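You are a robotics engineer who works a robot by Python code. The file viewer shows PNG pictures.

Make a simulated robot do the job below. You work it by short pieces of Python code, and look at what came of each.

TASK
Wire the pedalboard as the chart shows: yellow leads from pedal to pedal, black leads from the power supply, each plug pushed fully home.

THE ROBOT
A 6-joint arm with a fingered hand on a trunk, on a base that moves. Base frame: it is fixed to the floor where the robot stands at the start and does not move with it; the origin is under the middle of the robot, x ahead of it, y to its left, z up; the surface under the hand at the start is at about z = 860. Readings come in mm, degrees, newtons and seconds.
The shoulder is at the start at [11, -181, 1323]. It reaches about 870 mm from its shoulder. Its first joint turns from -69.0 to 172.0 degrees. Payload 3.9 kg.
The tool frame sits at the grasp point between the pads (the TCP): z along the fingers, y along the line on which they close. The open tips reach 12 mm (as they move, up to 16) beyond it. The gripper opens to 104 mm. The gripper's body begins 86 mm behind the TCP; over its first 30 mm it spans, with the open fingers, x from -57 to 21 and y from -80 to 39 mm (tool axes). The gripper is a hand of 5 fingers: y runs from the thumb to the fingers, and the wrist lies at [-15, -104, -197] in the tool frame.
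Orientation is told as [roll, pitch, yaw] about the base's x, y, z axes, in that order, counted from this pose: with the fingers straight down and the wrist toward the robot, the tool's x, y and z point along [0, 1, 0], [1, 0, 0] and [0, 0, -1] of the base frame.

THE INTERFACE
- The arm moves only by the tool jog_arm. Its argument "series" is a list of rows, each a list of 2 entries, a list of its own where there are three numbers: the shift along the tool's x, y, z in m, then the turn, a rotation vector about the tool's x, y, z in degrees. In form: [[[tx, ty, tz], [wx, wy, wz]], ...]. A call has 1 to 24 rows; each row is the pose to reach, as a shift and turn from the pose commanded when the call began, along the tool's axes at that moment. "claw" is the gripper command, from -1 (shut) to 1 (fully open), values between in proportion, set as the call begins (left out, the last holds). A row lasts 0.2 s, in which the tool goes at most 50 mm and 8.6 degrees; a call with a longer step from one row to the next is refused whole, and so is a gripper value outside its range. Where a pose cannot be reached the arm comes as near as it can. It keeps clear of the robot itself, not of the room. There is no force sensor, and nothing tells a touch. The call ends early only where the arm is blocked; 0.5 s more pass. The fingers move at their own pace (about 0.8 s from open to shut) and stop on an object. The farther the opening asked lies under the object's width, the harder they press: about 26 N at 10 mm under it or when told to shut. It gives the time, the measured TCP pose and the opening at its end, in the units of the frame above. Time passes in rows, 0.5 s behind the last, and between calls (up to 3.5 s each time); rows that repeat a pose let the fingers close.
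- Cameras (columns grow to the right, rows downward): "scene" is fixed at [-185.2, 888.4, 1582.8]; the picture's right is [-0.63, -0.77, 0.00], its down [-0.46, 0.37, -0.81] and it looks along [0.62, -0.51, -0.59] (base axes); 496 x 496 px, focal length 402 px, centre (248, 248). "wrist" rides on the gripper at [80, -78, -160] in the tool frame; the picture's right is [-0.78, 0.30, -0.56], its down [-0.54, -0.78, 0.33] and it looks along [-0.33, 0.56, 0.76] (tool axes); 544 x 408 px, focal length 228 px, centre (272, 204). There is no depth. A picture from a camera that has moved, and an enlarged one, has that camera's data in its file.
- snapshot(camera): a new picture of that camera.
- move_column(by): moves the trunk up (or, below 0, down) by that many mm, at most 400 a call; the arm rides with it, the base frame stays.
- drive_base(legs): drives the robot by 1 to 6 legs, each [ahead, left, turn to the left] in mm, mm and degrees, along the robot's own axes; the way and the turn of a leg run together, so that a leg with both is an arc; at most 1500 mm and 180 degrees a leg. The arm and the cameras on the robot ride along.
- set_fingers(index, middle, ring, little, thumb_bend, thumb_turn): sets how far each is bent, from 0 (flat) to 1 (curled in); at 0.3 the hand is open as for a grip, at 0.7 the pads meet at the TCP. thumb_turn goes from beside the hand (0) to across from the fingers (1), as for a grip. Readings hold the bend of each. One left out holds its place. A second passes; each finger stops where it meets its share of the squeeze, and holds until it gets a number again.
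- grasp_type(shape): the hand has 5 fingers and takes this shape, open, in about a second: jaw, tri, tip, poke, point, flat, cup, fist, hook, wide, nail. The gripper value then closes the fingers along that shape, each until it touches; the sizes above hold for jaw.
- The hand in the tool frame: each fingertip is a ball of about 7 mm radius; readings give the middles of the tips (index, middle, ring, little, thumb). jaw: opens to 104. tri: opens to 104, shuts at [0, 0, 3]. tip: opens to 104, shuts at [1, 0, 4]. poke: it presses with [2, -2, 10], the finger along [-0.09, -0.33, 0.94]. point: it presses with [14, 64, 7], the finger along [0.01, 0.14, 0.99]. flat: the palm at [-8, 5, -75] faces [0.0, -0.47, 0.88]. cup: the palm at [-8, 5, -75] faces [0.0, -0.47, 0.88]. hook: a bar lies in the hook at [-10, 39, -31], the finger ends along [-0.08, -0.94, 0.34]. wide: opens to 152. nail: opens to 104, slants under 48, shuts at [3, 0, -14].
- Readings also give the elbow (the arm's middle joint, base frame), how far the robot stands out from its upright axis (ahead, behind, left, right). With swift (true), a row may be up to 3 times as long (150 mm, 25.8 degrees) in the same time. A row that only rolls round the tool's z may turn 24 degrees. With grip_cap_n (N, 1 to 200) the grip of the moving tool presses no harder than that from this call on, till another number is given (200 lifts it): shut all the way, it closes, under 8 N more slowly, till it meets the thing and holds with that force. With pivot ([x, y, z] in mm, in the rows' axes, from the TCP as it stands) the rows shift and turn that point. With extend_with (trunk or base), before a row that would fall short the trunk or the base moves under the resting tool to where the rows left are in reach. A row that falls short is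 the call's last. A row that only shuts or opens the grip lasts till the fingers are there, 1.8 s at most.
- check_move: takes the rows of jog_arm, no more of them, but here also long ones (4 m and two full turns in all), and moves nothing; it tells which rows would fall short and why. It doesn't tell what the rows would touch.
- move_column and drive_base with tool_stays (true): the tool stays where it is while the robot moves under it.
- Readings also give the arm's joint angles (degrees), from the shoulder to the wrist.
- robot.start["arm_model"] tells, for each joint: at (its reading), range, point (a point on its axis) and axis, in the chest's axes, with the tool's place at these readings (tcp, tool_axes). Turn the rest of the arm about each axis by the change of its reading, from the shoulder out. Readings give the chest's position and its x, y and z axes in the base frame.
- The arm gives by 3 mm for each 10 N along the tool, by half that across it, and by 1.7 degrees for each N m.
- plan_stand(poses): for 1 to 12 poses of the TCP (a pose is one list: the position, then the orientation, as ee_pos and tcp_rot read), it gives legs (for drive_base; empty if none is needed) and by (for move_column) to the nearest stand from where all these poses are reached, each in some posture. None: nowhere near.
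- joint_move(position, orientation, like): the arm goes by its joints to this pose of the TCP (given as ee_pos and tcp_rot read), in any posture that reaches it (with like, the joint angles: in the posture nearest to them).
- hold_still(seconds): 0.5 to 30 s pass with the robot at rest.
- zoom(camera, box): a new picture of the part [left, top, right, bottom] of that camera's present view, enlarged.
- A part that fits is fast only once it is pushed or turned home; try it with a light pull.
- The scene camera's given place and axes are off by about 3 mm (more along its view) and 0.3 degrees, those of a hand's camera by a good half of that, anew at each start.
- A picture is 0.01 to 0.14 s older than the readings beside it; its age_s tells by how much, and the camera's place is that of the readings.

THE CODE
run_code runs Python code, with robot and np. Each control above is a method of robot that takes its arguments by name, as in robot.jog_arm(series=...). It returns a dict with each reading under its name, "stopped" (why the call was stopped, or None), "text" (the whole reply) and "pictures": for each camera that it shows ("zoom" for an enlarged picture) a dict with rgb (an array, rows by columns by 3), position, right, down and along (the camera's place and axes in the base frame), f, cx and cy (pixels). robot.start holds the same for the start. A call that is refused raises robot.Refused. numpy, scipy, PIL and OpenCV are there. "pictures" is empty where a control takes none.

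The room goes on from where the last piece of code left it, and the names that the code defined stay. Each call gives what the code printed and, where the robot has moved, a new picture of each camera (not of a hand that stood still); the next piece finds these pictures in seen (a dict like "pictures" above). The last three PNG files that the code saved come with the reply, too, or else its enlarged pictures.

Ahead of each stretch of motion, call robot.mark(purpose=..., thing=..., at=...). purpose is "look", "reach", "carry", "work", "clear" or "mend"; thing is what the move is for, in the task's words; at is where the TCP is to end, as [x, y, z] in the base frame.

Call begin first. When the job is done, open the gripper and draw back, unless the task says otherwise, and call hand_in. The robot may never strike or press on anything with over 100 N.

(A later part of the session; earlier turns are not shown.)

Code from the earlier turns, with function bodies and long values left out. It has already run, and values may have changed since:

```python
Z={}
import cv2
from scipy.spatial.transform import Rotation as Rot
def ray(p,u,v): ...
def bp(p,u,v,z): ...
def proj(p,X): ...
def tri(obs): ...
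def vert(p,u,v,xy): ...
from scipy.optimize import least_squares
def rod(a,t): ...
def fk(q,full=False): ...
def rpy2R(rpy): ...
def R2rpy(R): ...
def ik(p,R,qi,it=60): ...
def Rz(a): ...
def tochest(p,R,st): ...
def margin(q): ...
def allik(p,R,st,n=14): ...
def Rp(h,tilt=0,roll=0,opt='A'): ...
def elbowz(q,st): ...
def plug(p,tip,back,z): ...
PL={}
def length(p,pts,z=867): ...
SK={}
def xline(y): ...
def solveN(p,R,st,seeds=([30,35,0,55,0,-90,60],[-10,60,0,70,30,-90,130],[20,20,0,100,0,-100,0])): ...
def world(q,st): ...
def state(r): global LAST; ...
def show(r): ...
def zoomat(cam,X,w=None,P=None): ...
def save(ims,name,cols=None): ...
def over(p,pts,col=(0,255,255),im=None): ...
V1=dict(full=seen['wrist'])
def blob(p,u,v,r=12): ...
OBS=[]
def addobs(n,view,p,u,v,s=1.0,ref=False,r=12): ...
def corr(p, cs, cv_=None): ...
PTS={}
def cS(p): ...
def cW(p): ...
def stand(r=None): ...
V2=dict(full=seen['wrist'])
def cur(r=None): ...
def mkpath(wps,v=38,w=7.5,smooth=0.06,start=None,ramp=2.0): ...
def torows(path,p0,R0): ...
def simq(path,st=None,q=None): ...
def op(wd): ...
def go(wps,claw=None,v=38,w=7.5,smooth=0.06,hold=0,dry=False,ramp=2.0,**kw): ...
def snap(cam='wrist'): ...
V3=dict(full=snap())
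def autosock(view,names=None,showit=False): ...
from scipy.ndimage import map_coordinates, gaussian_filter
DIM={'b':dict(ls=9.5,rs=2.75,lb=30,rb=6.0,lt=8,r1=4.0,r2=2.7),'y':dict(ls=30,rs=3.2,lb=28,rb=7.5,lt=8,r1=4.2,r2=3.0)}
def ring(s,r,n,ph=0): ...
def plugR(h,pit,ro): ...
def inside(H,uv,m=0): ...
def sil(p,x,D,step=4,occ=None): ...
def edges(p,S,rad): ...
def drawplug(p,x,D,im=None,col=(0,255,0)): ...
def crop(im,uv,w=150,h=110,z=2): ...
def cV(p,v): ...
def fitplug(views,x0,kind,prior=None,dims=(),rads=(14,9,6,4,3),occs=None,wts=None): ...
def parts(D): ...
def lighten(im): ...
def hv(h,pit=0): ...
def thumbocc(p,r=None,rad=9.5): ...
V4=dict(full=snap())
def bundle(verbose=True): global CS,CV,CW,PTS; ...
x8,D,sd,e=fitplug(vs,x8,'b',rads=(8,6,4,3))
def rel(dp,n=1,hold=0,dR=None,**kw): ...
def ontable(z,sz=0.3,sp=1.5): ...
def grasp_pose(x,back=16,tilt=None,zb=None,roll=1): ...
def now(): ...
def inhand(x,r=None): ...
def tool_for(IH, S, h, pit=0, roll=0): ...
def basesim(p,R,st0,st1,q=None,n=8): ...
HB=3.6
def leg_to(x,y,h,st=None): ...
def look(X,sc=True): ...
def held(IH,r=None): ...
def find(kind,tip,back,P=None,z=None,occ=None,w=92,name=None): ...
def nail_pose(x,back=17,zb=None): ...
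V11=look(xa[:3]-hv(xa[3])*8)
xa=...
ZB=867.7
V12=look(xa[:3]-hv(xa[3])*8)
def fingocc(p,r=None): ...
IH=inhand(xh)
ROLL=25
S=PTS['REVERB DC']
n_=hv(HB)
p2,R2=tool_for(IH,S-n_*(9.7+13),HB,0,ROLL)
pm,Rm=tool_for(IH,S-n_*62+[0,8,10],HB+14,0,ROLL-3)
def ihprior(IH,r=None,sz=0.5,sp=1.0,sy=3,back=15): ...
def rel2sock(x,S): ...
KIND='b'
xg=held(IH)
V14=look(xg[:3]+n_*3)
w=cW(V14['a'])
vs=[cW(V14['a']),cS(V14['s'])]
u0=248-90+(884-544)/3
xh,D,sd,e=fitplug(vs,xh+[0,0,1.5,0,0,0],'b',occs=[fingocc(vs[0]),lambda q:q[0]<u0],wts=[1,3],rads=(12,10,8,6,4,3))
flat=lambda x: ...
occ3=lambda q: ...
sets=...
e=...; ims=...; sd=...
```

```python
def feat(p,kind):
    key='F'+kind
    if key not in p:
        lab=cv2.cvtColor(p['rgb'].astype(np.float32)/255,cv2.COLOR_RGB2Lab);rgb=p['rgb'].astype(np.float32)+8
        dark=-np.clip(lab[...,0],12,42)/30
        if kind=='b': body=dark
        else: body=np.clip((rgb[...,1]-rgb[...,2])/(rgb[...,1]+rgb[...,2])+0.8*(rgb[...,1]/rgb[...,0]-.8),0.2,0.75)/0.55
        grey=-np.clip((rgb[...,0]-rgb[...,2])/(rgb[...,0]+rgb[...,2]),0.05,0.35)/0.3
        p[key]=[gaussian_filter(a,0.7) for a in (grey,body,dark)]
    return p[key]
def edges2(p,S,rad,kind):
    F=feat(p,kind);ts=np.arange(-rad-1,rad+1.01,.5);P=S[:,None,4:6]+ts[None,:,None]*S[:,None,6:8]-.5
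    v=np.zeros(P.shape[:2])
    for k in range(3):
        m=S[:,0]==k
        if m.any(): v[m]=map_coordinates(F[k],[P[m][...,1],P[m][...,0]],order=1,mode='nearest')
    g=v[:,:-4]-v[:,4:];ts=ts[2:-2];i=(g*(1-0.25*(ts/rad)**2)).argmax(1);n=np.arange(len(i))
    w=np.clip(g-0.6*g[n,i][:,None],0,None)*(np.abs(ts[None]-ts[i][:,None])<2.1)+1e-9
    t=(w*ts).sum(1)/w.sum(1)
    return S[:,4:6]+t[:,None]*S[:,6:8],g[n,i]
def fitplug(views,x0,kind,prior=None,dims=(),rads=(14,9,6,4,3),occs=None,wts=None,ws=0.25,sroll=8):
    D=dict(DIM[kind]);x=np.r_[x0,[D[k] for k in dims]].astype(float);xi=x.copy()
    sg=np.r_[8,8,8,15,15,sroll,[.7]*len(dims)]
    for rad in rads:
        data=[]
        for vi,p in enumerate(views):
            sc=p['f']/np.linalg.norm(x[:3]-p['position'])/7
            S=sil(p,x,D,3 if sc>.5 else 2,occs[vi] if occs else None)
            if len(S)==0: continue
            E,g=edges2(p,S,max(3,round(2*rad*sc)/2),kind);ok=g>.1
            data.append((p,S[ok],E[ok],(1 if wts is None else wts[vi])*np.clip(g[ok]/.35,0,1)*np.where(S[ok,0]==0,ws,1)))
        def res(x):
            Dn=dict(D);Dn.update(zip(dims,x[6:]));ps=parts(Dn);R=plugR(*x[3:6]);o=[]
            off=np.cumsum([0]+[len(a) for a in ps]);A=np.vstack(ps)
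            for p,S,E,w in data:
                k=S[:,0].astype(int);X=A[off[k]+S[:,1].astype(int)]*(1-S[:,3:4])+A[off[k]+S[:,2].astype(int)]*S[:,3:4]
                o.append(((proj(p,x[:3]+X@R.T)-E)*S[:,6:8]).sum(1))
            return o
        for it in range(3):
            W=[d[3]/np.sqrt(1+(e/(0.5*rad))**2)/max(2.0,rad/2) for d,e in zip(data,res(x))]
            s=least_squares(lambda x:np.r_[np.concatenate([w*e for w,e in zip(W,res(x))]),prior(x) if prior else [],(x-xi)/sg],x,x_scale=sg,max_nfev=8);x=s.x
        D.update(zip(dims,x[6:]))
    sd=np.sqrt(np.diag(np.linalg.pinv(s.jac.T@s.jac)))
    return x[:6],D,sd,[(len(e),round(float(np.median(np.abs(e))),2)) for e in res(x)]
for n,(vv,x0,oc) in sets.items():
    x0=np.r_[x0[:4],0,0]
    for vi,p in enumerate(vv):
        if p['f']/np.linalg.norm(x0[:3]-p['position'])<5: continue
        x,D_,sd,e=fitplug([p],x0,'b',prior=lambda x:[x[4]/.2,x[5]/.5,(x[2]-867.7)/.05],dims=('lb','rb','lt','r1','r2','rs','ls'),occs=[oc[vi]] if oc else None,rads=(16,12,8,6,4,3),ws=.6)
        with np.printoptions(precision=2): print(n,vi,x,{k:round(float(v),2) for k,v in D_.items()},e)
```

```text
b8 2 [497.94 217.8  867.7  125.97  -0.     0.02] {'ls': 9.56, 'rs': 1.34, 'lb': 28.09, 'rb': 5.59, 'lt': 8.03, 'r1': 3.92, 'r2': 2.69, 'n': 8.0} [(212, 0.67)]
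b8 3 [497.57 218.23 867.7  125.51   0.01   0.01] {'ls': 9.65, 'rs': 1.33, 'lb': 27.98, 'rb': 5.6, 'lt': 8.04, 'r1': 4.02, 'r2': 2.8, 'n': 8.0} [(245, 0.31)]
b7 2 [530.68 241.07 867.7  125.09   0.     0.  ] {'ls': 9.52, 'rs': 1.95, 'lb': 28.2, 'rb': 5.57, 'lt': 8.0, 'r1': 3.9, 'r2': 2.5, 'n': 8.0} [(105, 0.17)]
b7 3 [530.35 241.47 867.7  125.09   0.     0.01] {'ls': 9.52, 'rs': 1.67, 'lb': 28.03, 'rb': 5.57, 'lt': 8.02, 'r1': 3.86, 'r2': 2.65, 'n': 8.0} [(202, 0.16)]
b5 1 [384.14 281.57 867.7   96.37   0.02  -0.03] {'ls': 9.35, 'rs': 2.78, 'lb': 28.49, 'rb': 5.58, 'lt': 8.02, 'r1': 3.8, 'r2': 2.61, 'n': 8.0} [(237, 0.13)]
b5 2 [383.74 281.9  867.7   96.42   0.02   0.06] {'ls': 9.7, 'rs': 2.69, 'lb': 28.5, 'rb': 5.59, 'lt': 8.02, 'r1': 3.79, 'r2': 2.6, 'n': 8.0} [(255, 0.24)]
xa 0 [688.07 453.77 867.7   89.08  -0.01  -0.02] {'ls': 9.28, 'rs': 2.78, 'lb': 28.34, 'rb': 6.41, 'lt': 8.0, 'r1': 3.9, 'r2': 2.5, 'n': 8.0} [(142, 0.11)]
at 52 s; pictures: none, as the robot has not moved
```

```python
DIM['b'].update(lb=28.1,rb=5.58,r1=3.9,r2=2.65,ls=9.6,rs=2.7)
vs=[cW(V14['a']),cS(V14['s'])]
for dz_,ro in ((0,25),(3,25),(3,10),(5,25)):
    x0=np.r_[749+.35*dz_,354,899.5+dz_,4.8,0,ro]
    x1,D,sd,e=fitplug(vs[:1],x0,'b',occs=[fingocc(vs[0])],rads=(10,8,6,4,3));print('mono',x1,sd,e)
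    xh,D,sd,e=fitplug(vs,x0,'b',occs=[fingocc(vs[0]),lambda q:q[0]<u0],wts=[1,1.5],rads=(10,8,6,4,3));print('both',xh,sd,e)
rel2sock(xh,S)
with np.printoptions(precision=3): print(inhand(xh))
save([lighten(crop(drawplug(vs[0],xh,D),(360,240),150,110,2)),lighten(crop(drawplug(vs[1],xh,D),(275,255),45,34,6))],'v.png',2)
```

```text
mono [750.1 353.8 900.6   4.3  -2.4  27.1] [0.5 0.1 1.5 0.2 2.  3.6] [(129, 0.43)]
both [749.1 353.7 897.7   4.3  -3.4  22. ] [0.2 0.1 0.6 0.2 1.4 5. ] [(128, 0.48), (19, 0.56)]
mono [750.1 353.8 900.5   4.3  -2.5  26.3] [0.5 0.1 1.4 0.2 2.  3.6] [(129, 0.46)]
both [749.9 353.7 899.7   4.2  -4.3  23. ] [0.3 0.1 1.  0.2 2.  4.5] [(125, 0.61), (8, 2.05)]
mono [752.8 354.1 909.    4.5   5.8   4.1] [0.9 0.1 2.6 0.2 2.3 2.6] [(132, 0.3)]
both [752.3 354.1 907.5   4.5   4.5   5.5] [0.5 0.1 1.5 0.2 1.6 2. ] [(134, 0.3), (7, 2.22)]
mono [750.1 353.8 900.6   4.3  -2.4  26.4] [0.5 0.1 1.4 0.2 2.  3.6] [(129, 0.45)]
both [750.3 353.8 901.    4.3  -2.4  27.9] [0.3 0.1 1.1 0.2 1.9 3.1] [(128, 0.49), (8, 2.67)]
tip rel socket (along,left,up) [-10.5  -1.1  -1.3] shoulder [-20.1  -1.2  -0.9] dh 0.7 pitch -2.4
(array([ 20.058,  -1.266, -12.441]), array([ 0.998, -0.042,  0.043]))
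at 52 s; pictures: v.png
```

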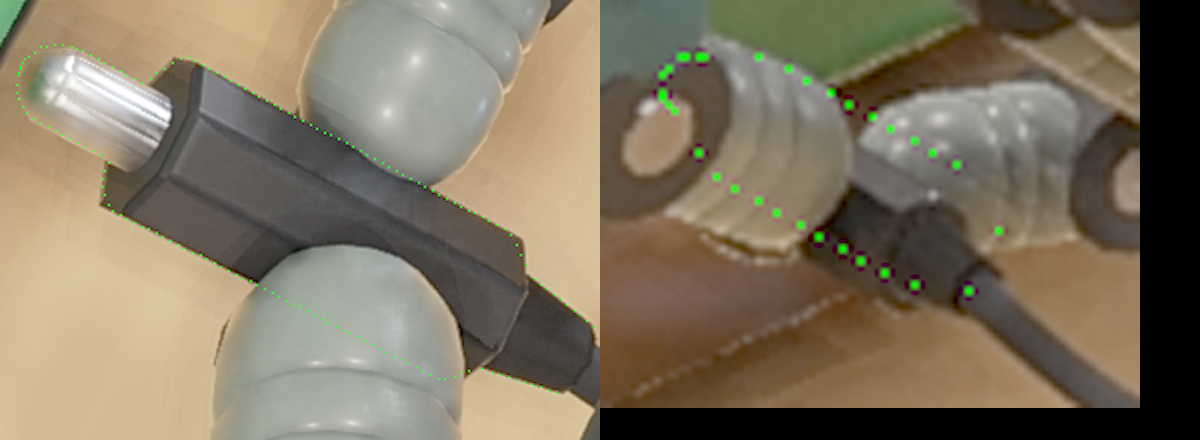

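```python
robot.mark(purpose='work',thing='black plug into REVERB DC',at=[752,358,892])
def srel(pts,hold=0,dR=None,**kw):
    # rows given as (along,left,up) in the socket frame
    p,R=cur();Rq=Rz(HB);rows=[[(R.T@Rq@np.array(d,float)/1000).tolist(),[0,0,0] if dR is None else (R.T@Rq@np.array(dR,float)*min(1,(i+1)/2)).tolist()] for i,d in enumerate(pts)]
    rows+=[rows[-1]]*hold
    r=robot.jog_arm(series=rows,**kw);state(r)
    print('asked',np.round(pts[-1],1),'moved',Rq.T@(cur()[0]-p),'turn',Rq.T@np.degrees(Rot.from_matrix(cur()[1]@R.T).as_rotvec()),'w',r['width'],r['fingertips'][0],r['fingertips'][4],r['stopped']);return r
r=srel([(3,.7,1.4),(6,1.05,2.1),(8.5,1.05,2.1),(10.5,1.05,2.1),(12.5,1.05,2.1),(14,1.05,2.1),(15.5,1.05,2.1)],hold=1)
def look2(V0,r0,X):
    V=dict(full=snap());V['S']=snap('scene');V['r']=LAST
    z=V0['a'];P=seen['wrist'];k=z['f']/P['f'];l=int(round(P['cx']-z['cx']/k));t=int(round(P['cy']-z['cy']/k))
    V['a']=robot.zoom(camera='wrist',box=[l,t,l+92,t+69])['pictures']['zoom'];V['s']=zoomat('scene',X,83);return V
V15=look2(V14,None,S)
save([V14['a'],V15['a'],lighten(crop(V15['s']['rgb'],(265,260),90,68,3))],'v.png',3)
```

```text
asked [15.5  1.   2.1] moved [13.7  0.3  3.7] turn [ 0.   0.1 -0.1] w 5.3 [4.6, 9.0, -12.8] [2.6, -11.8, -15.3] None
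at 54 s; pictures: scene, wrist, v.png
```

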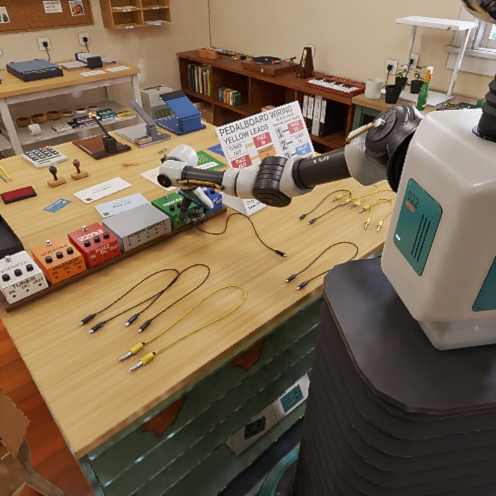

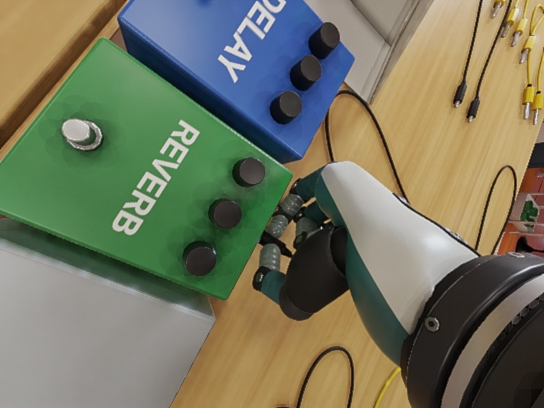

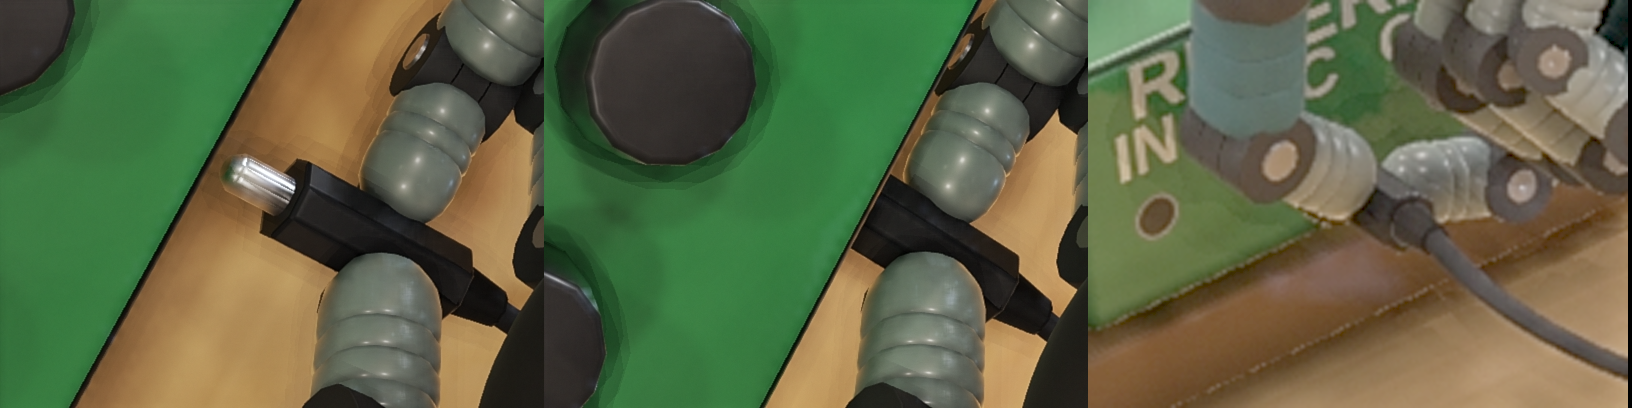

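```python
def circ(p,u,v,r0,thr=None):
    # centre of a dark knob's top: fit of a circle to the strongest edge near radius r0
    g=gaussian_filter(p['rgb'].astype(float),(1,1,0));c=np.array([u,v],float);r=r0
    for rad in (10,6,4):
        a=np.linspace(0,2*np.pi,90,endpoint=False);d=np.c_[np.cos(a),np.sin(a)];ts=np.arange(-rad,rad+.1,.5)
        P=c+(r+ts)[None,:,None]*d[:,None]-.5;vv=np.stack([map_coordinates(g[...,k],[P[...,1],P[...,0]],order=1,mode='nearest') for k in range(3)],-1)
        i=np.linalg.norm(vv[:,2:]-vv[:,:-2],axis=-1).argmax(1);E=c+(r+ts[1:-1][i])[:,None]*d
        s=least_squares(lambda x:np.linalg.norm(E-x[:2],axis=1)-x[2],np.r_[c,r],loss='cauchy');c,r=s.x[:2],s.x[2]
    return c,r
K,res=tri([(cW(V15['a']),130,76),(cS(Z['s3']),195,174)]);print(K,res,Rz(HB).T@(K-S))
vs=[cW(V15['a']),cS(V15['s'])]
IH2=(np.array([19.3,-1.0,-11.4]),np.array([0.998,-0.05,0.005]))
xg=held(IH2);xg[5]=8
u0=265-90+(1375-1088)/3
def pedocc(p,oc):
    A=proj(p,S+[0,0,29]+hv(HB+90)*30);B=proj(p,S+[0,0,29]-hv(HB+90)*30);n=np.array([(B-A)[1],-(B-A)[0]]);n/=np.linalg.norm(n)
    if n[0]<0: n=-n
    return lambda q:oc(q) or (q-A)@n<14
xh,D,sd,e=fitplug(vs,xg,'b',occs=[pedocc(vs[0],fingocc(vs[0])),lambda q:q[0]<u0],prior=ihprior(IH2,sz=1.5),wts=[1,2],rads=(10,8,6,4,3));print(xg,xh,sd,e);rel2sock(xh,S)
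save([lighten(crop(over(vs[0],[S+[0,0,29]],im=drawplug(vs[0],xh,D)),(380,240),150,110,2)),lighten(crop(over(vs[1],PTS.values(),im=drawplug(vs[1],xh,D)),(255,255),68,44,5))],'v.png',2)
```

```text
[800.1 357.  944.9] [0.3 0.3] [29.9 -1.1 43. ]
[763.2 355.1 903.6   3.7  -0.3   8. ] [763.  355.5 902.7   0.7  -1.7  11.2] [0.4 0.2 0.5 0.4 0.6 5. ] [(44, 0.45), (14, 0.64)]
tip rel socket (along,left,up) [ 2.3 -0.8  0.6] shoulder [-7.3 -0.3  0.8] dh -2.9 pitch -1.7
at 54 s; pictures: v.png
```

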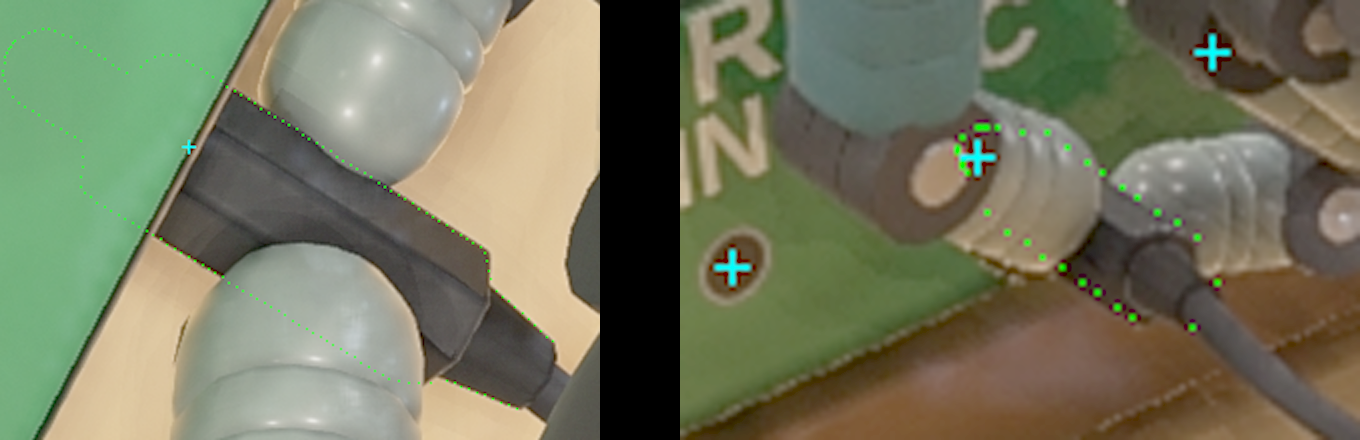

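```python
r=srel([(.5,-1.0,-.6),(2.5,-1.3,-.8),(4.5,-1.3,-.8),(6.5,-1.3,-.8),(8.3,-1.3,-.8)],hold=1)
V16=look2(V14,None,S)
vs=[cW(V16['a']),cS(V16['s'])]
xg=np.r_[xh[:3]+n_*6.5+[0,-.7,-.5],HB,0,10]
xh2,D,sd,e=fitplug(vs[:1],xg,'b',occs=[pedocc(vs[0],fingocc(vs[0]))],prior=lambda x:[(x[2]-S[2])/.2,x[4]/.5],rads=(16,12,8,6,4,3));print(xg,xh2,sd,e);rel2sock(xh2,S)
save([V15['a'],drawplug(vs[0],xh2,D),lighten(crop(drawplug(vs[1],xh2,D),(255,255),68,51,4))],'v.png',3)
```

```text
asked [ 8.3 -1.3 -0.8] moved [ 8.6 -1.4 -2.8] turn [-0.1  0.   0. ] w 5.5 [4.6, 9.0, -12.8] [2.4, -11.9, -15.3] None
[769.5 355.2 902.2   3.6   0.   10. ] [769.9 354.8 901.9   2.5   0.    9.6] [0.5 0.3 0.2 0.7 0.5 7.6] [(33, 0.2)]
tip rel socket (along,left,up) [ 9.1 -1.6  0. ] shoulder [-0.5 -1.4  0. ] dh -1.1 pitch 0.0
at 55 s; pictures: scene, wrist, v.png
```

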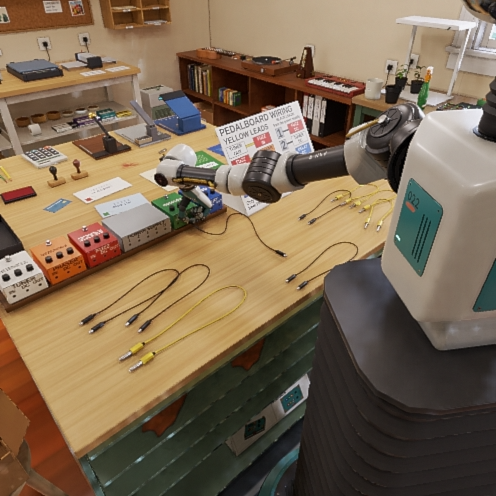

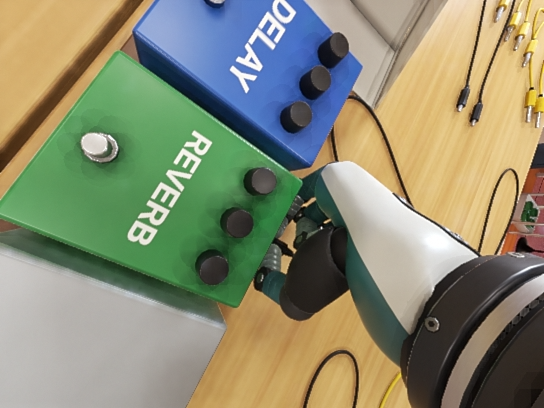

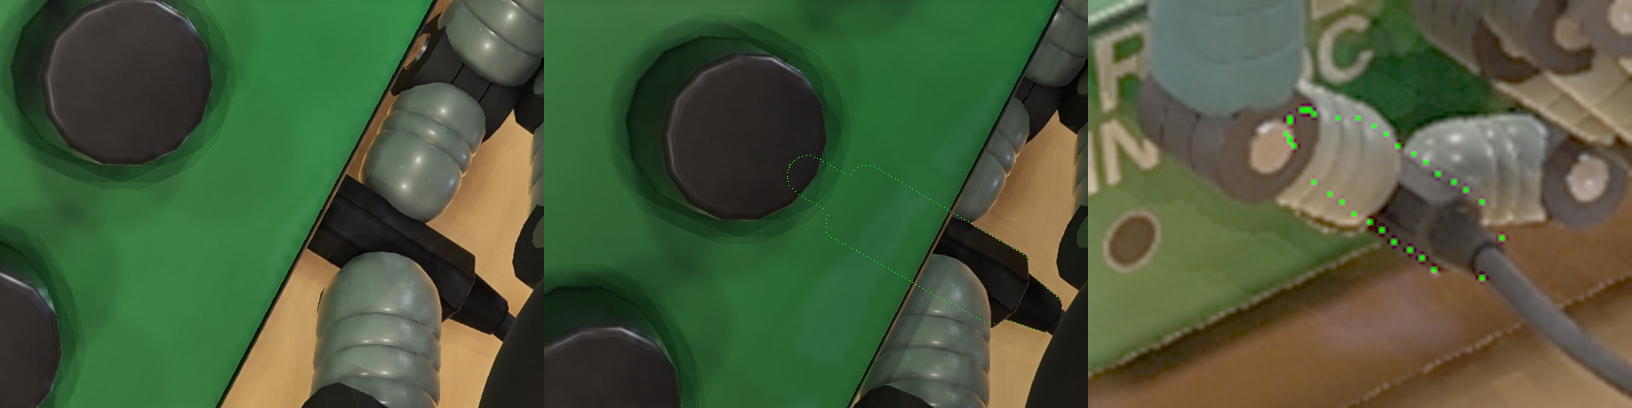

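```python
def seat(V,kind='b',x0=None,occ=None,S_=None):
    w=cW(V['a']);S_=S if S_ is None else S_
    x,D,sd,e=fitplug([w],np.r_[S_,HB,0,10] if x0 is None else x0,kind,occs=[pedocc(w,occ or fingocc(w,V['r']))],prior=lambda x:[(x[2]-S_[2])/.2,x[4]/.5],rads=(16,12,8,6,4,3))
    # where the pedal's top edge lies in this picture, against the map
    Rq=Rz(HB);pts=np.array([S_+Rq@[0,t,29.6] for t in np.linspace(-14,14,15)]);uv=proj(w,pts);uv2=proj(w,pts-Rq@[1,0,0]);d=uv2-uv
    ts=np.arange(-3,3,.05);P=uv[:,None]+ts[None,:,None]*d[:,None]-.5;g=gaussian_filter(w['rgb'].astype(float),(.8,.8,0))
    v=np.stack([map_coordinates(g[...,k],[P[...,1],P[...,0]],order=1,mode='nearest') for k in range(3)],-1).sum(-1)
    te=np.median(ts[v.argmin(1)])
    s=Rq.T@(x[:3]-S_);print('shoulder',np.round(s,2),'dh',round(x[3]-HB,1),'edge at',round(-te,2),'shoulder-edge',round(s[0]+te,2),e)
    return x,drawplug(w,x,D)
seat(V16,x0=xh2)
r=srel([(1,0,.3),(1.8,0,.5)],hold=1)
V17=look2(V14,None,S);x,im1=seat(V17,x0=xh2)
r=srel([(-1.5,0,0),(-3,0,0),(-4.5,0,0),(-5.5,0,0)],claw=-1,grip_cap_n=2)
V18=look2(V14,None,S);x,im2=seat(V18,x0=xh2)
save([im1,im2,lighten(crop(V18['s']['rgb'],(255,255),68,51,4))],'v.png',3)
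```

```text
shoulder [-0.4 -1.4  0. ] dh -1.2 edge at 0.05 shoulder-edge -0.49 [(33, 0.2)]
asked [1.8 0.  0.5] moved [0.  0.3 0.6] turn [0. 0. 0.] w 5.5 [4.6, 9.0, -12.8] [2.4, -11.9, -15.3] None
shoulder [-0.9 -0.8  0. ] dh -0.9 edge at -0.6 shoulder-edge -0.32 [(34, 0.23)]
asked [-5.5  0.   0. ] moved [-1.4  0.8  1.4] turn [ 0.1 -0.1  0.1] w 6.4 [2.9, 9.4, -13.2] [2.5, -13.1, -15.0] None
shoulder [ 0.2 -0.8 -0. ] dh -3.4 edge at 0.9 shoulder-edge -0.66 [(37, 0.19)]
at 57 s; pictures: scene, wrist, v.png
```

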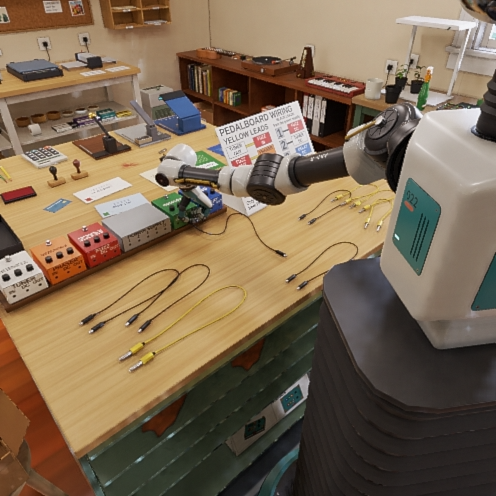

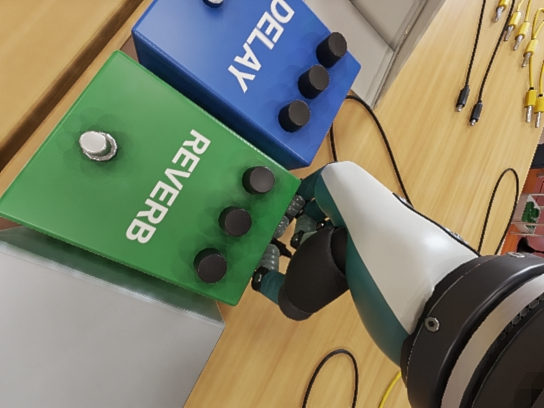

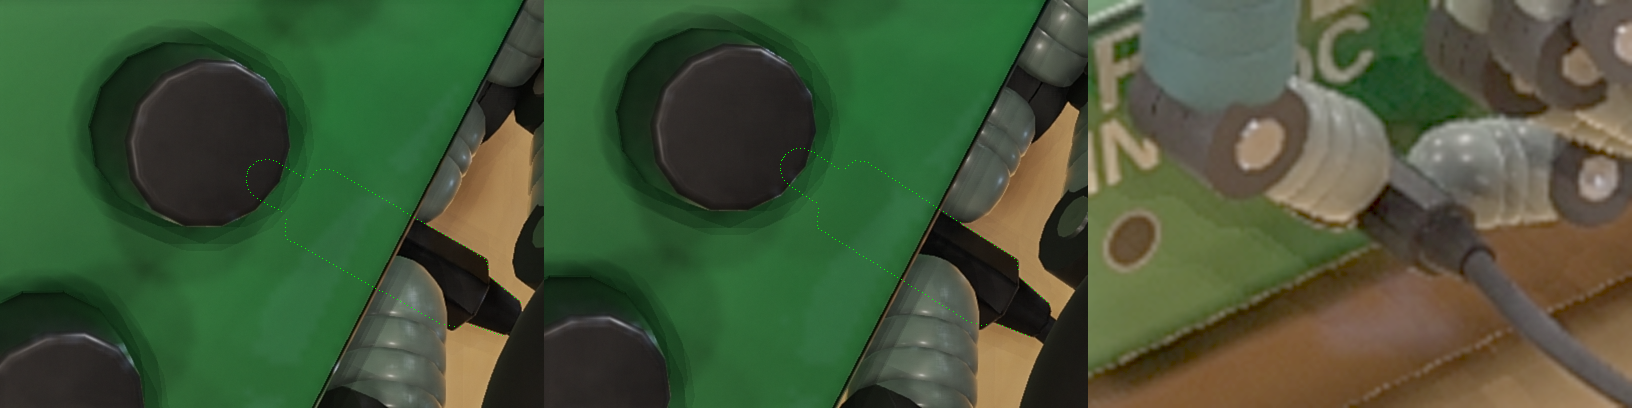

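```python
r=srel([(-1.5,0,0),(-3,0,0),(-4,0,0)])
V19=look2(V14,None,S);x,im2=seat(V19,x0=xh2)
save([im2,lighten(crop(V19['s']['rgb'],(255,255),68,51,4))],'v.png',3)
```

```text
asked [-4  0  0] moved [-4.5 -0.5 -0.2] turn [-0.1  0.  -0. ] w 7.1 [3.2, 9.9, -13.5] [2.5, -13.1, -15.0] None
shoulder [-0.9 -0.2  0. ] dh -4.2 edge at -0.1 shoulder-edge -0.85 [(35, 0.34)]
at 58 s; pictures: scene, wrist, v.png
```

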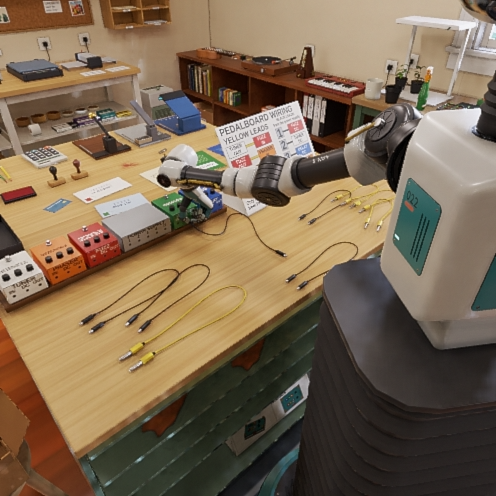

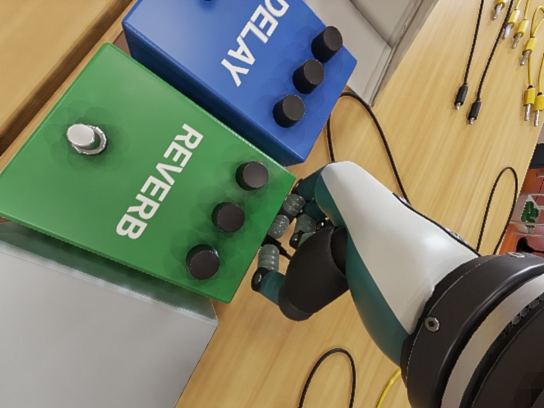

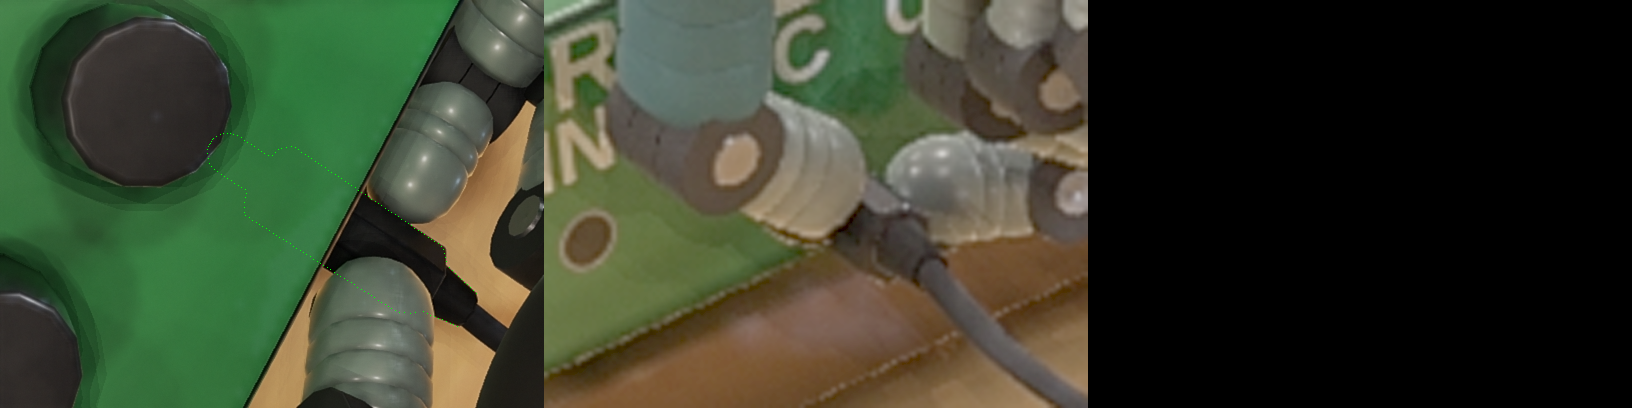

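```python
for n,z,t_,b_ in [('b1','a',(24,261),(68,232)),('b2','a',(51,281),(94,252)),('b3','a',(146,264),(181,231)),('b4','a',(180,280),(215,247)),('L1','a',(129,355),(196,308)),('L2','a',(157,380),(224,333)),
  ('b5','b',(144,370),(188,337)),('b6','b',(190,398),(235,363))]:
    PL[n]=plug(cS(Z[z]),t_,b_,ZB if n[0]=='b' else 869.5)
def xof(n,kind='b'):
    a,b,h,l=PL[n];D=DIM[kind];return np.r_[(a+b)/2+(a-b)/l*((D['lb']+D['lt']-D['ls'])/2),h,0,0]
print(xof('b1'),xof('b2'))
save([crop(V12['full']['rgb'],(130,340),60,45,5),crop(V3['full']['rgb'],(170,90),60,45,5)],'v1.png')
def release(nxt,wd=23,up=28,back=10,**kw):
    # open, rise along the fingers, then flow on through the waypoints nxt
    p,R=cur();path=[(p,R)]*1+mkpath([(p-R[:,2]*up-n_*back,R)]+nxt,smooth=0.04,**kw)
    return runpath(path,claw=op(wd),grip_cap_n=5)
def runpath(path,claw=None,**kw):
    Q=simq(path)
    if Q[:,7].max()>1: print(Q);raise Exception('ik')
    p0,R0=cur();n=len(path);k=-(-n//24);m=-(-n//k)
    for i in range(0,n,m):
        rows=torows(path[i:i+m],p0,R0)
        c=robot.check_move(series=rows)
        if 'every row is in reach' not in c['text']: print(c['text']);raise Exception('check')
        a=dict(kw) if i==0 else {}
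        if claw is not None and i==0: a['claw']=claw
        r=robot.jog_arm(series=rows,**a);state(r)
        if r['stopped']: break
        p0,R0=path[i:i+m][-1]
    show(r);return r
x2=xof('b2');pg,Rg=nail_pose(x2);YB=660
shift=np.array([xline(YB)+3-stand()[0],YB-stand()[1],0])
robot.mark(purpose='clear',thing='black plug in REVERB DC',at=(pg+[0,0,45]-shift).tolist())
p,R=cur()
r=release([(p+[-55,0,48],Rp(25,0,15)),(pg+[0,0,45]-shift,Rg)],wd=22)
V20=dict(full=snap());snap('scene')
save([zoomat('scene',S-n_*20,83),zoomat('wrist',S-n_*15,92)],'v.png')
```

```text
[583.2 768.7 867.7 102.2   0.    0. ] [544.1 759.7 867.7 101.6   0.    0. ]
t 63.2 stopped None pos [564.3, 445.2, 899.4] rot [0.1, 0.1, 11.3] w 22.4 q [-15.1, 39.8, 0.0, 112.7, 4.7, -75.8, 65.8] base [-12.1, 363.9, 58.9] trunk [-425.0, 32.0]
at 63 s; pictures: scene, wrist, v1.png, v.png
```

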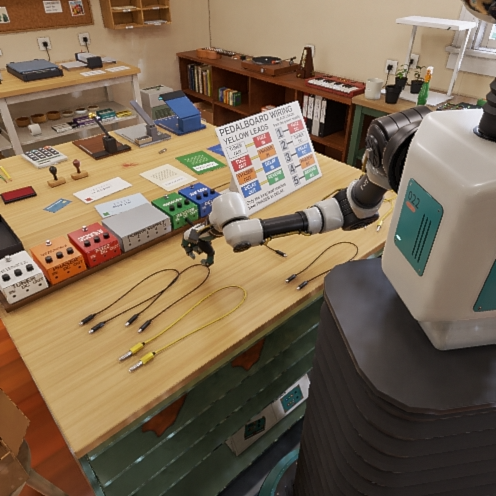

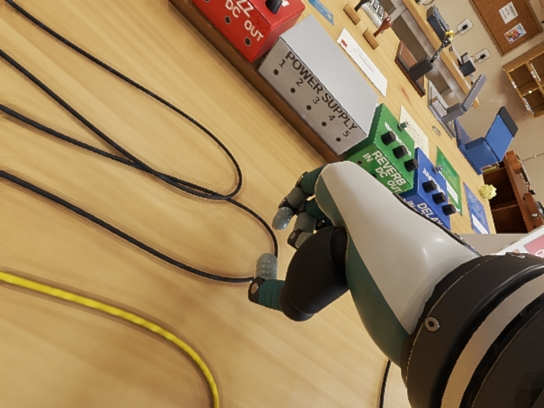

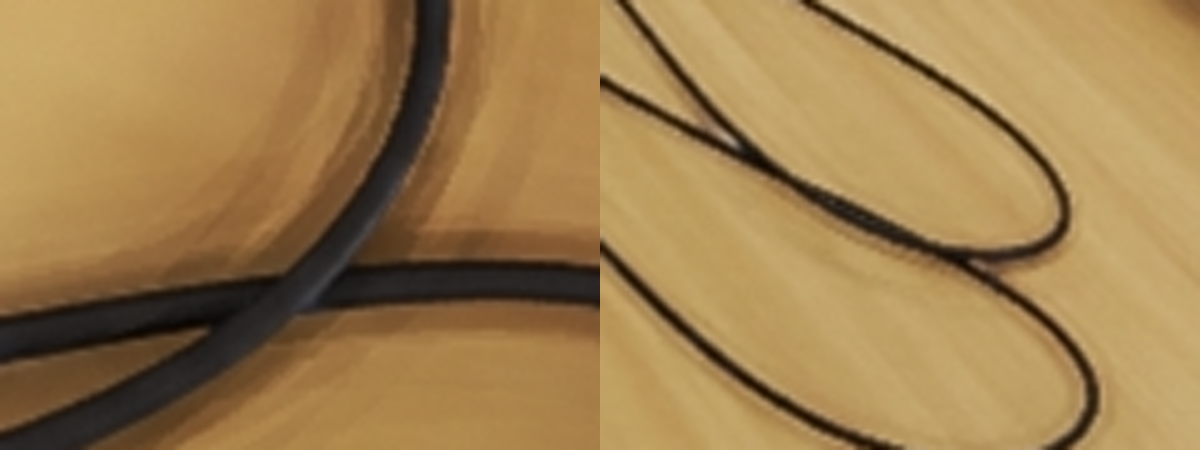

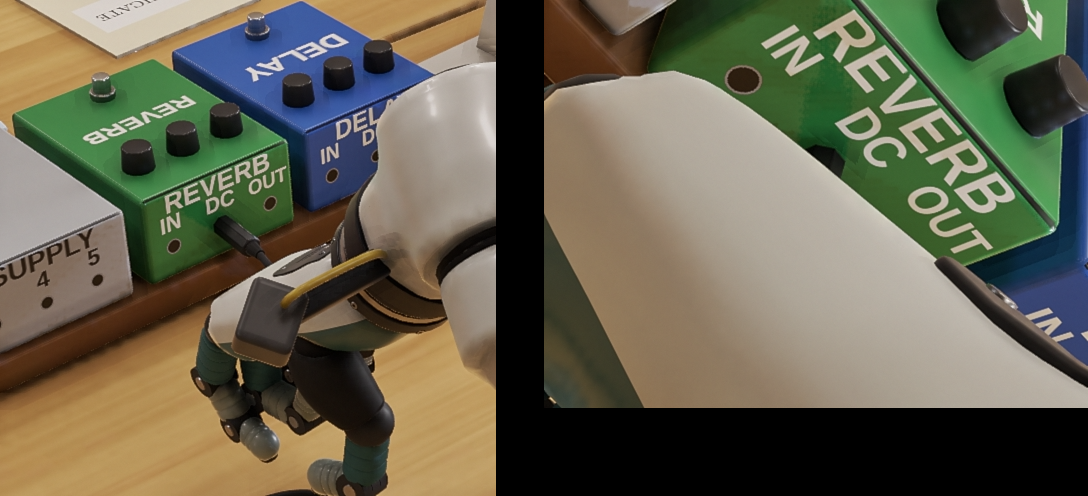

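```python
robot.mark(purpose='reach',thing='black lead plug',at=pg.tolist())
r=show(robot.drive_base(legs=[leg_to(xline(YB)+4,YB,59)]))
def refit(x0,kind='b',z=None,w=92,occ=None,rads=(22,16,12,8,6,4,3),sp=1.5,sz=.3):
    z=z or (ZB if kind=='b' else ZY);D=DIM[kind];c=x0[:3]+hv(x0[3],x0[4])*(D['ls']-D['lb']-D['lt'])/2
    zz=cW(zoomat('wrist',c,w))
    x,D,sd,e=fitplug([zz],x0,kind,prior=ontable(z,sz,sp),occs=[occ or fingocc(zz)],rads=rads)
    print('plug',x,'moved',x[:4]-x0[:4],e);return x,drawplug(zz,x,D)
snap();x2,im=refit(x2);x1,im1=refit(xof('b1'))
ims=autosock('V21',['TUNER IN','TUNER DC','TUNER OUT','PHASER IN','PHASER DC','PHASER OUT','FUZZ IN']);save(ims,'v1.png',8)
save([im,im1],'v.png')
```

```text
t 65.5 stopped None pos [546.2, 740.5, 898.0] rot [0.2, 0.1, 11.4] w 22.4 q [-15.1, 40.0, 0.0, 112.6, 4.9, -75.7, 65.9] base [-32.9, 662.1, 59.4] trunk [-425.0, 32.0]
plug [545.7 758.5 867.7 102.   -0.8  -4.3] moved [ 1.7 -1.2  0.   0.5] [(135, 0.12)]
plug [585.  766.9 867.7 102.3  -0.1  -1.2] moved [ 1.8 -1.8  0.   0.1] [(129, 0.12)]
skip TUNER IN
skip TUNER DC
skip TUNER OUT
skip PHASER IN
skip FUZZ IN
at 66 s; pictures: scene, wrist, v1.png, v.png
```

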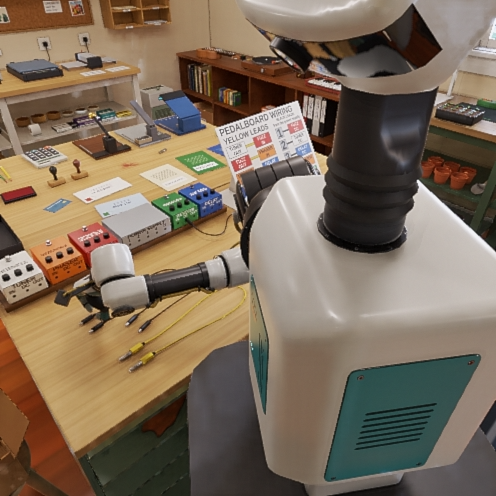

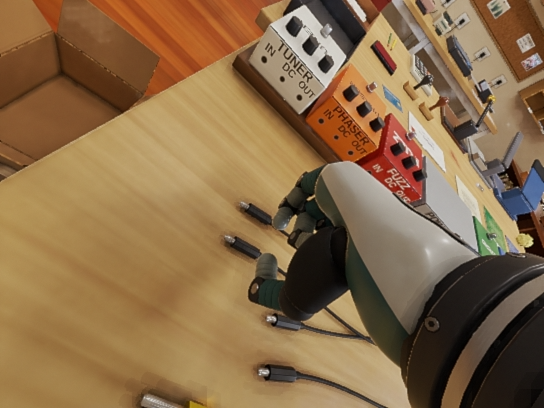

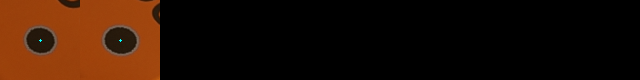

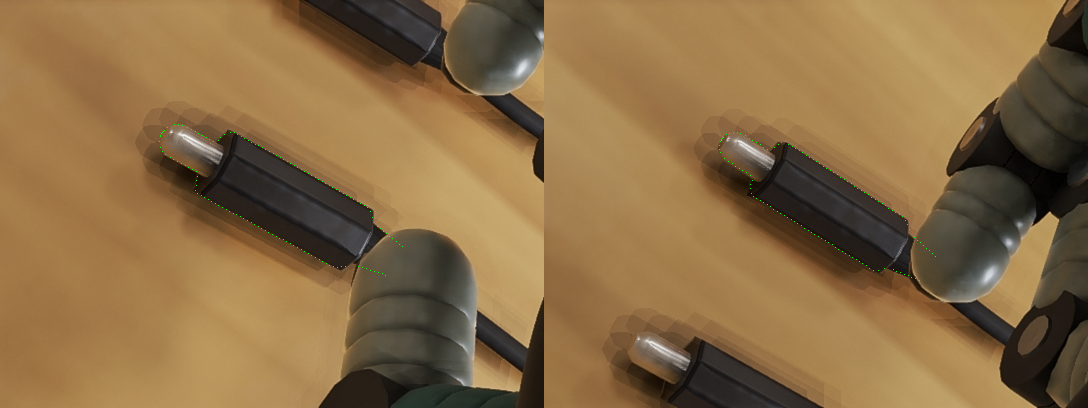

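```python
def findsock(z,X):
    # darkest compact blob near the predicted place
    zc=cW(z);u,v=proj(zc,X);dep=(X-zc['position'])@zc['along'];s=z['f']/dep
    g=gaussian_filter(z['rgb'].max(2).astype(float),max(1,s*1.0));R=int(s*5)
    a,b=max(0,int(v)-R),max(0,int(u)-R);pat=g[a:int(v)+R,b:int(u)+R]
    if pat.size==0: return None
    j,i=np.unravel_index(pat.argmin(),pat.shape);rr=int(s*7.2)+3
    if not(rr*.6<b+i<544-rr*.6 and rr*.6<a+j<408-rr*.6): return None
    o=blob(z,b+i,a+j,rr)
    if o is None: return None
    return o[0],o[1],(o[0]-u)/s,(o[1]-v)/s
def autosock(view,names=None):
    P=seen['wrist'];ims=[]
    for n in (names or SK):
        X=PTS[n];Pc=cW(P)
        if (X-Pc['position'])@Pc['along']<50: continue
        u,v=proj(Pc,X)
        if not(8<u<536 and 8<v<400): continue
        z=zoomat('wrist',(u,v),92);o=findsock(z,X)
        if o is None: print('skip',n);continue
        print(n,np.round(o[2:],1),end='; ')
        OBS[:]=[k for k in OBS if not(k[0]==n and k[1]==view)]
        OBS.append((n,view,{k:z[k] for k in z if k!='rgb'},o[0],o[1],0.7))
        im=z['rgb'].copy();cv2.circle(im,(int(o[0]),int(o[1])),1,(0,255,255),-1)
        im=np.pad(im,((40,40),(40,40),(0,0)));ims.append(im[int(o[1]):int(o[1])+80,int(o[0]):int(o[0])+80])
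    print();return ims
ims=autosock('V21',['TUNER IN','TUNER DC','TUNER OUT','PHASER IN','PHASER DC','PHASER OUT','FUZZ IN']);save(ims,'v1.png',8)
old=dict(PTS)
LN=bundle(True)
for n in SK: print(n,PTS[n],PTS[n]-old[n])
```

```text
TUNER IN [2.2 1.7]; TUNER DC [2.1 1.7]; TUNER OUT [2.  1.5]; PHASER IN [2.1 1.5]; PHASER DC [2.  1.5]; PHASER OUT [2.  1.4]; FUZZ IN [2.9 0.8]; 
CS [-1.92  0.84  4.92 -0.11  0.08 -0.07] CW [-0.43 -0.53 -2.31 -0.11  0.18  0.08] +- [0.35 0.4  0.69 0.07 0.06 0.05] line [760.81 -62.47 902.1 ] +- [0.49 1.13 0.57] heading 3.57 rms 0.39
{'V0': array([ 0.  , -0.04,  0.04,  0.01,  0.01, -0.01]), 'V1': array([-0.05, -0.12,  0.34, -0.06,  0.03,  0.06]), 'V11': array([ 0.33,  0.27, -0.04, -0.03,  0.07, -0.02]), 'V2': array([ 0.17, -0.1 ,  0.11,  0.02,  0.09,  0.05]), 'V21': array([-0.31, -0.17, -0.03,  0.06, -0.17,  0.02]), 'V3': array([-0.19,  0.15, -0.43,  0.01, -0.08,  0.  ]), 'V4': array([ 0.07, -0.05, -0.06, -0.02,  0.03, -0.09])}
outliers [('FUZZ IN', 'V21', np.float64(3.7))]
TUNER IN [737.7 869.8 902.1] [-0.5 -1.5  0.3]
TUNER DC [739.6 838.9 902.1] [-0.5 -1.5  0.2]
TUNER OUT [741.6 808.  902.1] [-0.5 -1.3  0.2]
PHASER IN [744.2 766.1 902.1] [-0.5 -1.2  0.2]
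PHASER DC [746.1 735.2 902.1] [-0.5 -1.1  0.2]
PHASER OUT [748.  704.3 902.1] [-0.5 -1.   0.2]
FUZZ IN [750.7 662.3 902.2] [-0.4 -1.   0.3]
FUZZ DC [752.6 631.4 902.1] [-0.5 -0.9  0.2]
FUZZ OUT [754.5 600.5 902.1] [-0.5 -0.8  0.2]
1 [757.5 553.6 902.1] [-0.5 -0.7  0.2]
2 [759.3 523.7 902.1] [-0.5 -0.6  0.2]
3 [761.2 493.7 902.1] [-0.5 -0.5  0.2]
4 [763.1 463.8 902.1] [-0.5 -0.5  0.2]
5 [765.  433.8 902.1] [-0.5 -0.5  0.2]
REVERB IN [767.9 386.9 902.1] [-0.5 -0.4  0.2]
REVERB DC [769.8 355.9 902.1] [-0.5 -0.3  0.2]
REVERB OUT [771.7 325.  902.1] [-0.5 -0.3  0.2]
DELAY IN [774.4 283.1 902.1] [-0.4 -0.2  0.2]
DELAY DC [776.3 252.2 902.1] [-0.4 -0.1  0.2]
DELAY OUT [778.2 221.2 902.1] [-0.4 -0.1  0.2]
at 66 s; pictures: v1.png
```

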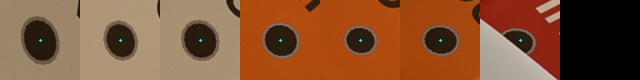

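```python
OBS[:]=[k for k in OBS if not(k[0]=='FUZZ IN' and k[1]=='V21')]
import inspect
def descend_nail(x,wd=17,side=0.0,back=17,zb=None,press=1.8):
    pg,Rg=nail_pose(x,back=back,zb=zb);pg=pg+hv(x[3]+90)*side
    p,R=cur();h=p[2]-pg[2]
    r=go([(pg+[0,0,min(20,h*.5)],Rg),(pg+[0,0,-press],Rg)],v=11,claw=op(wd),smooth=.08)
    print('err',Rz(x[3]).T@(cur()[0]-pg));return pg
pg=descend_nail(x2,17,1.3)
V22=look(x2[:3]-hv(x2[3])*8+hv(x2[3]-90)*12)
save([drawplug(cW(V22['a']),x1,D,drawplug(cW(V22['a']),x2,D)),lighten(crop(V22['s']['rgb'],(248,248),136,102,2))],'v.png')
```

```text
t 67.3 stopped None pos [548.1, 741.0, 855.5] rot [-0.3, -0.2, 11.9] w 16.8 q [-13.9, 33.6, 0.0, 104.9, -0.2, -68.9, 62.2] base [-33.0, 662.2, 59.4] trunk [-425.0, 32.0]
tips [2.7, 16.5, -14.0] [2.6, -15.3, -15.0]
err [ 1.7  0.  -0.1]
at 67 s; pictures: scene, wrist, v.png
```

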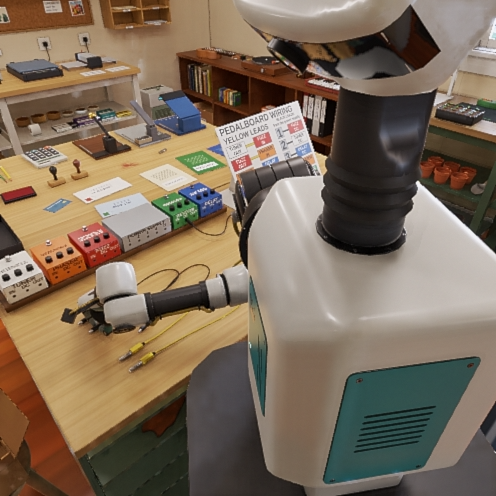

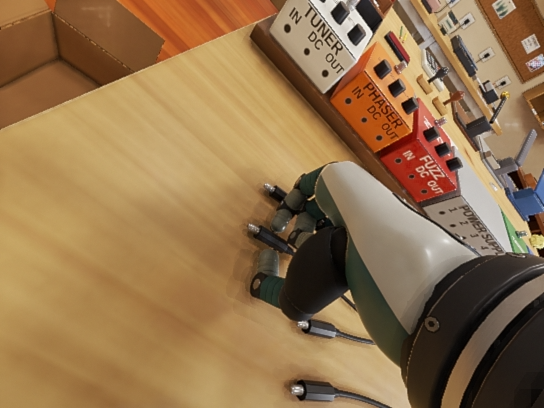

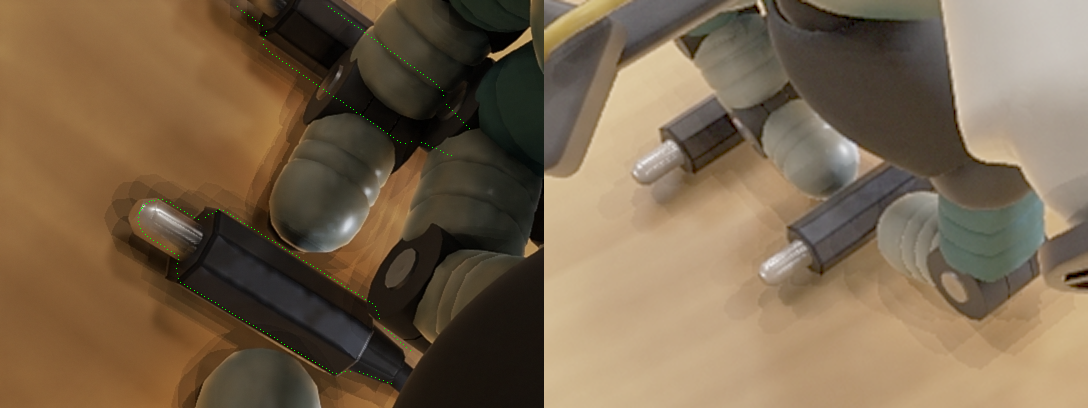

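```python
def shut_lift(h=48,down=1.0,cap=5,cap2=None):
    r=rel([0,0,-down],1,hold=1,claw=-1,grip_cap_n=cap)
    p,R=cur();zs=[4,12,20,28,38,h-3,h] if h>45 else [4,12,20,h-4,h]
    kw={} if cap2 is None else dict(claw=-1,grip_cap_n=cap2)
    r=show(robot.jog_arm(series=[[(R.T@np.array([0,0,z])/1000).tolist(),[0,0,0]] for z in zs],**kw));print(r['fingertips'][0],r['fingertips'][4])
IHN=(np.array([18.5,-1.5,-11.5]),np.array([1,-0.02,0.0]))
def measure_held(IH0,kind='b',roll=0,sc=True,socc=None,sz=1.5,sp=2.5):
    xg=held(IH0);xg[5]=roll
    V=look(xg[:3]+hv(xg[3])*(-8 if kind=='b' else 0),sc)
    vs=[cW(V['a'])]+([cS(V['s'])] if sc else [])
    pr=ihprior(IH0,sz=sz,sp=sp)
    x,D,sd,e=fitplug(vs[:1],xg,kind,occs=[fingocc(vs[0])],prior=ihprior(IH0,sz=.3,sp=.7),rads=(22,16,12,8,6,4,3))
    with np.printoptions(precision=3): print('wrist only',inhand(x),e)
    V['x1']=x
    if sc:
        x,D,sd,e=fitplug(vs,x,kind,occs=[fingocc(vs[0]),socc or fingocc(vs[1])],prior=pr,wts=[1,2.5],rads=(12,8,6,4,3))
        with np.printoptions(precision=3): print('both',inhand(x),e)
    V['x']=x;ims=[drawplug(vs[0],x,D)]
    if sc: ims.append(lighten(crop(drawplug(vs[1],x,D),proj(vs[1],x[:3]),68,51,4)))
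    save(ims,'v.png');return V
shut_lift(cap2=9)
robot.mark(purpose='carry',thing='black lead plug',at=[735,632,892])
V23=measure_held(IHN)
```

```text
t 68.1 stopped None pos [548.7, 741.2, 853.4] rot [-0.2, -0.2, 11.9] w 9.0 q [-13.9, 33.5, 0.0, 104.7, -0.3, -68.7, 62.2] base [-33.0, 662.2, 59.4] trunk [-425.0, 32.0]
tips [3.9, 10.0, -14.0] [3.9, -13.6, -17.0]
t 69.9 stopped None pos [548.3, 740.6, 903.0] rot [-0.2, -0.2, 11.9] w 6.1 q [-15.6, 40.9, 0.0, 113.0, 5.2, -75.5, 66.1] base [-33.0, 662.2, 59.4] trunk [-425.0, 32.0]
[3.4, 8.9, -13.0] [2.7, -12.4, -16.1]
wrist only (array([ 18.48 ,  -1.243, -11.515]), array([ 1.   , -0.012,  0.001])) [(106, 0.24)]
both (array([ 18.896,  -1.722, -12.389]), array([ 1.   , -0.012, -0.001])) [(106, 0.32), (47, 0.32)]
at 70 s; pictures: scene, wrist, v.png
```

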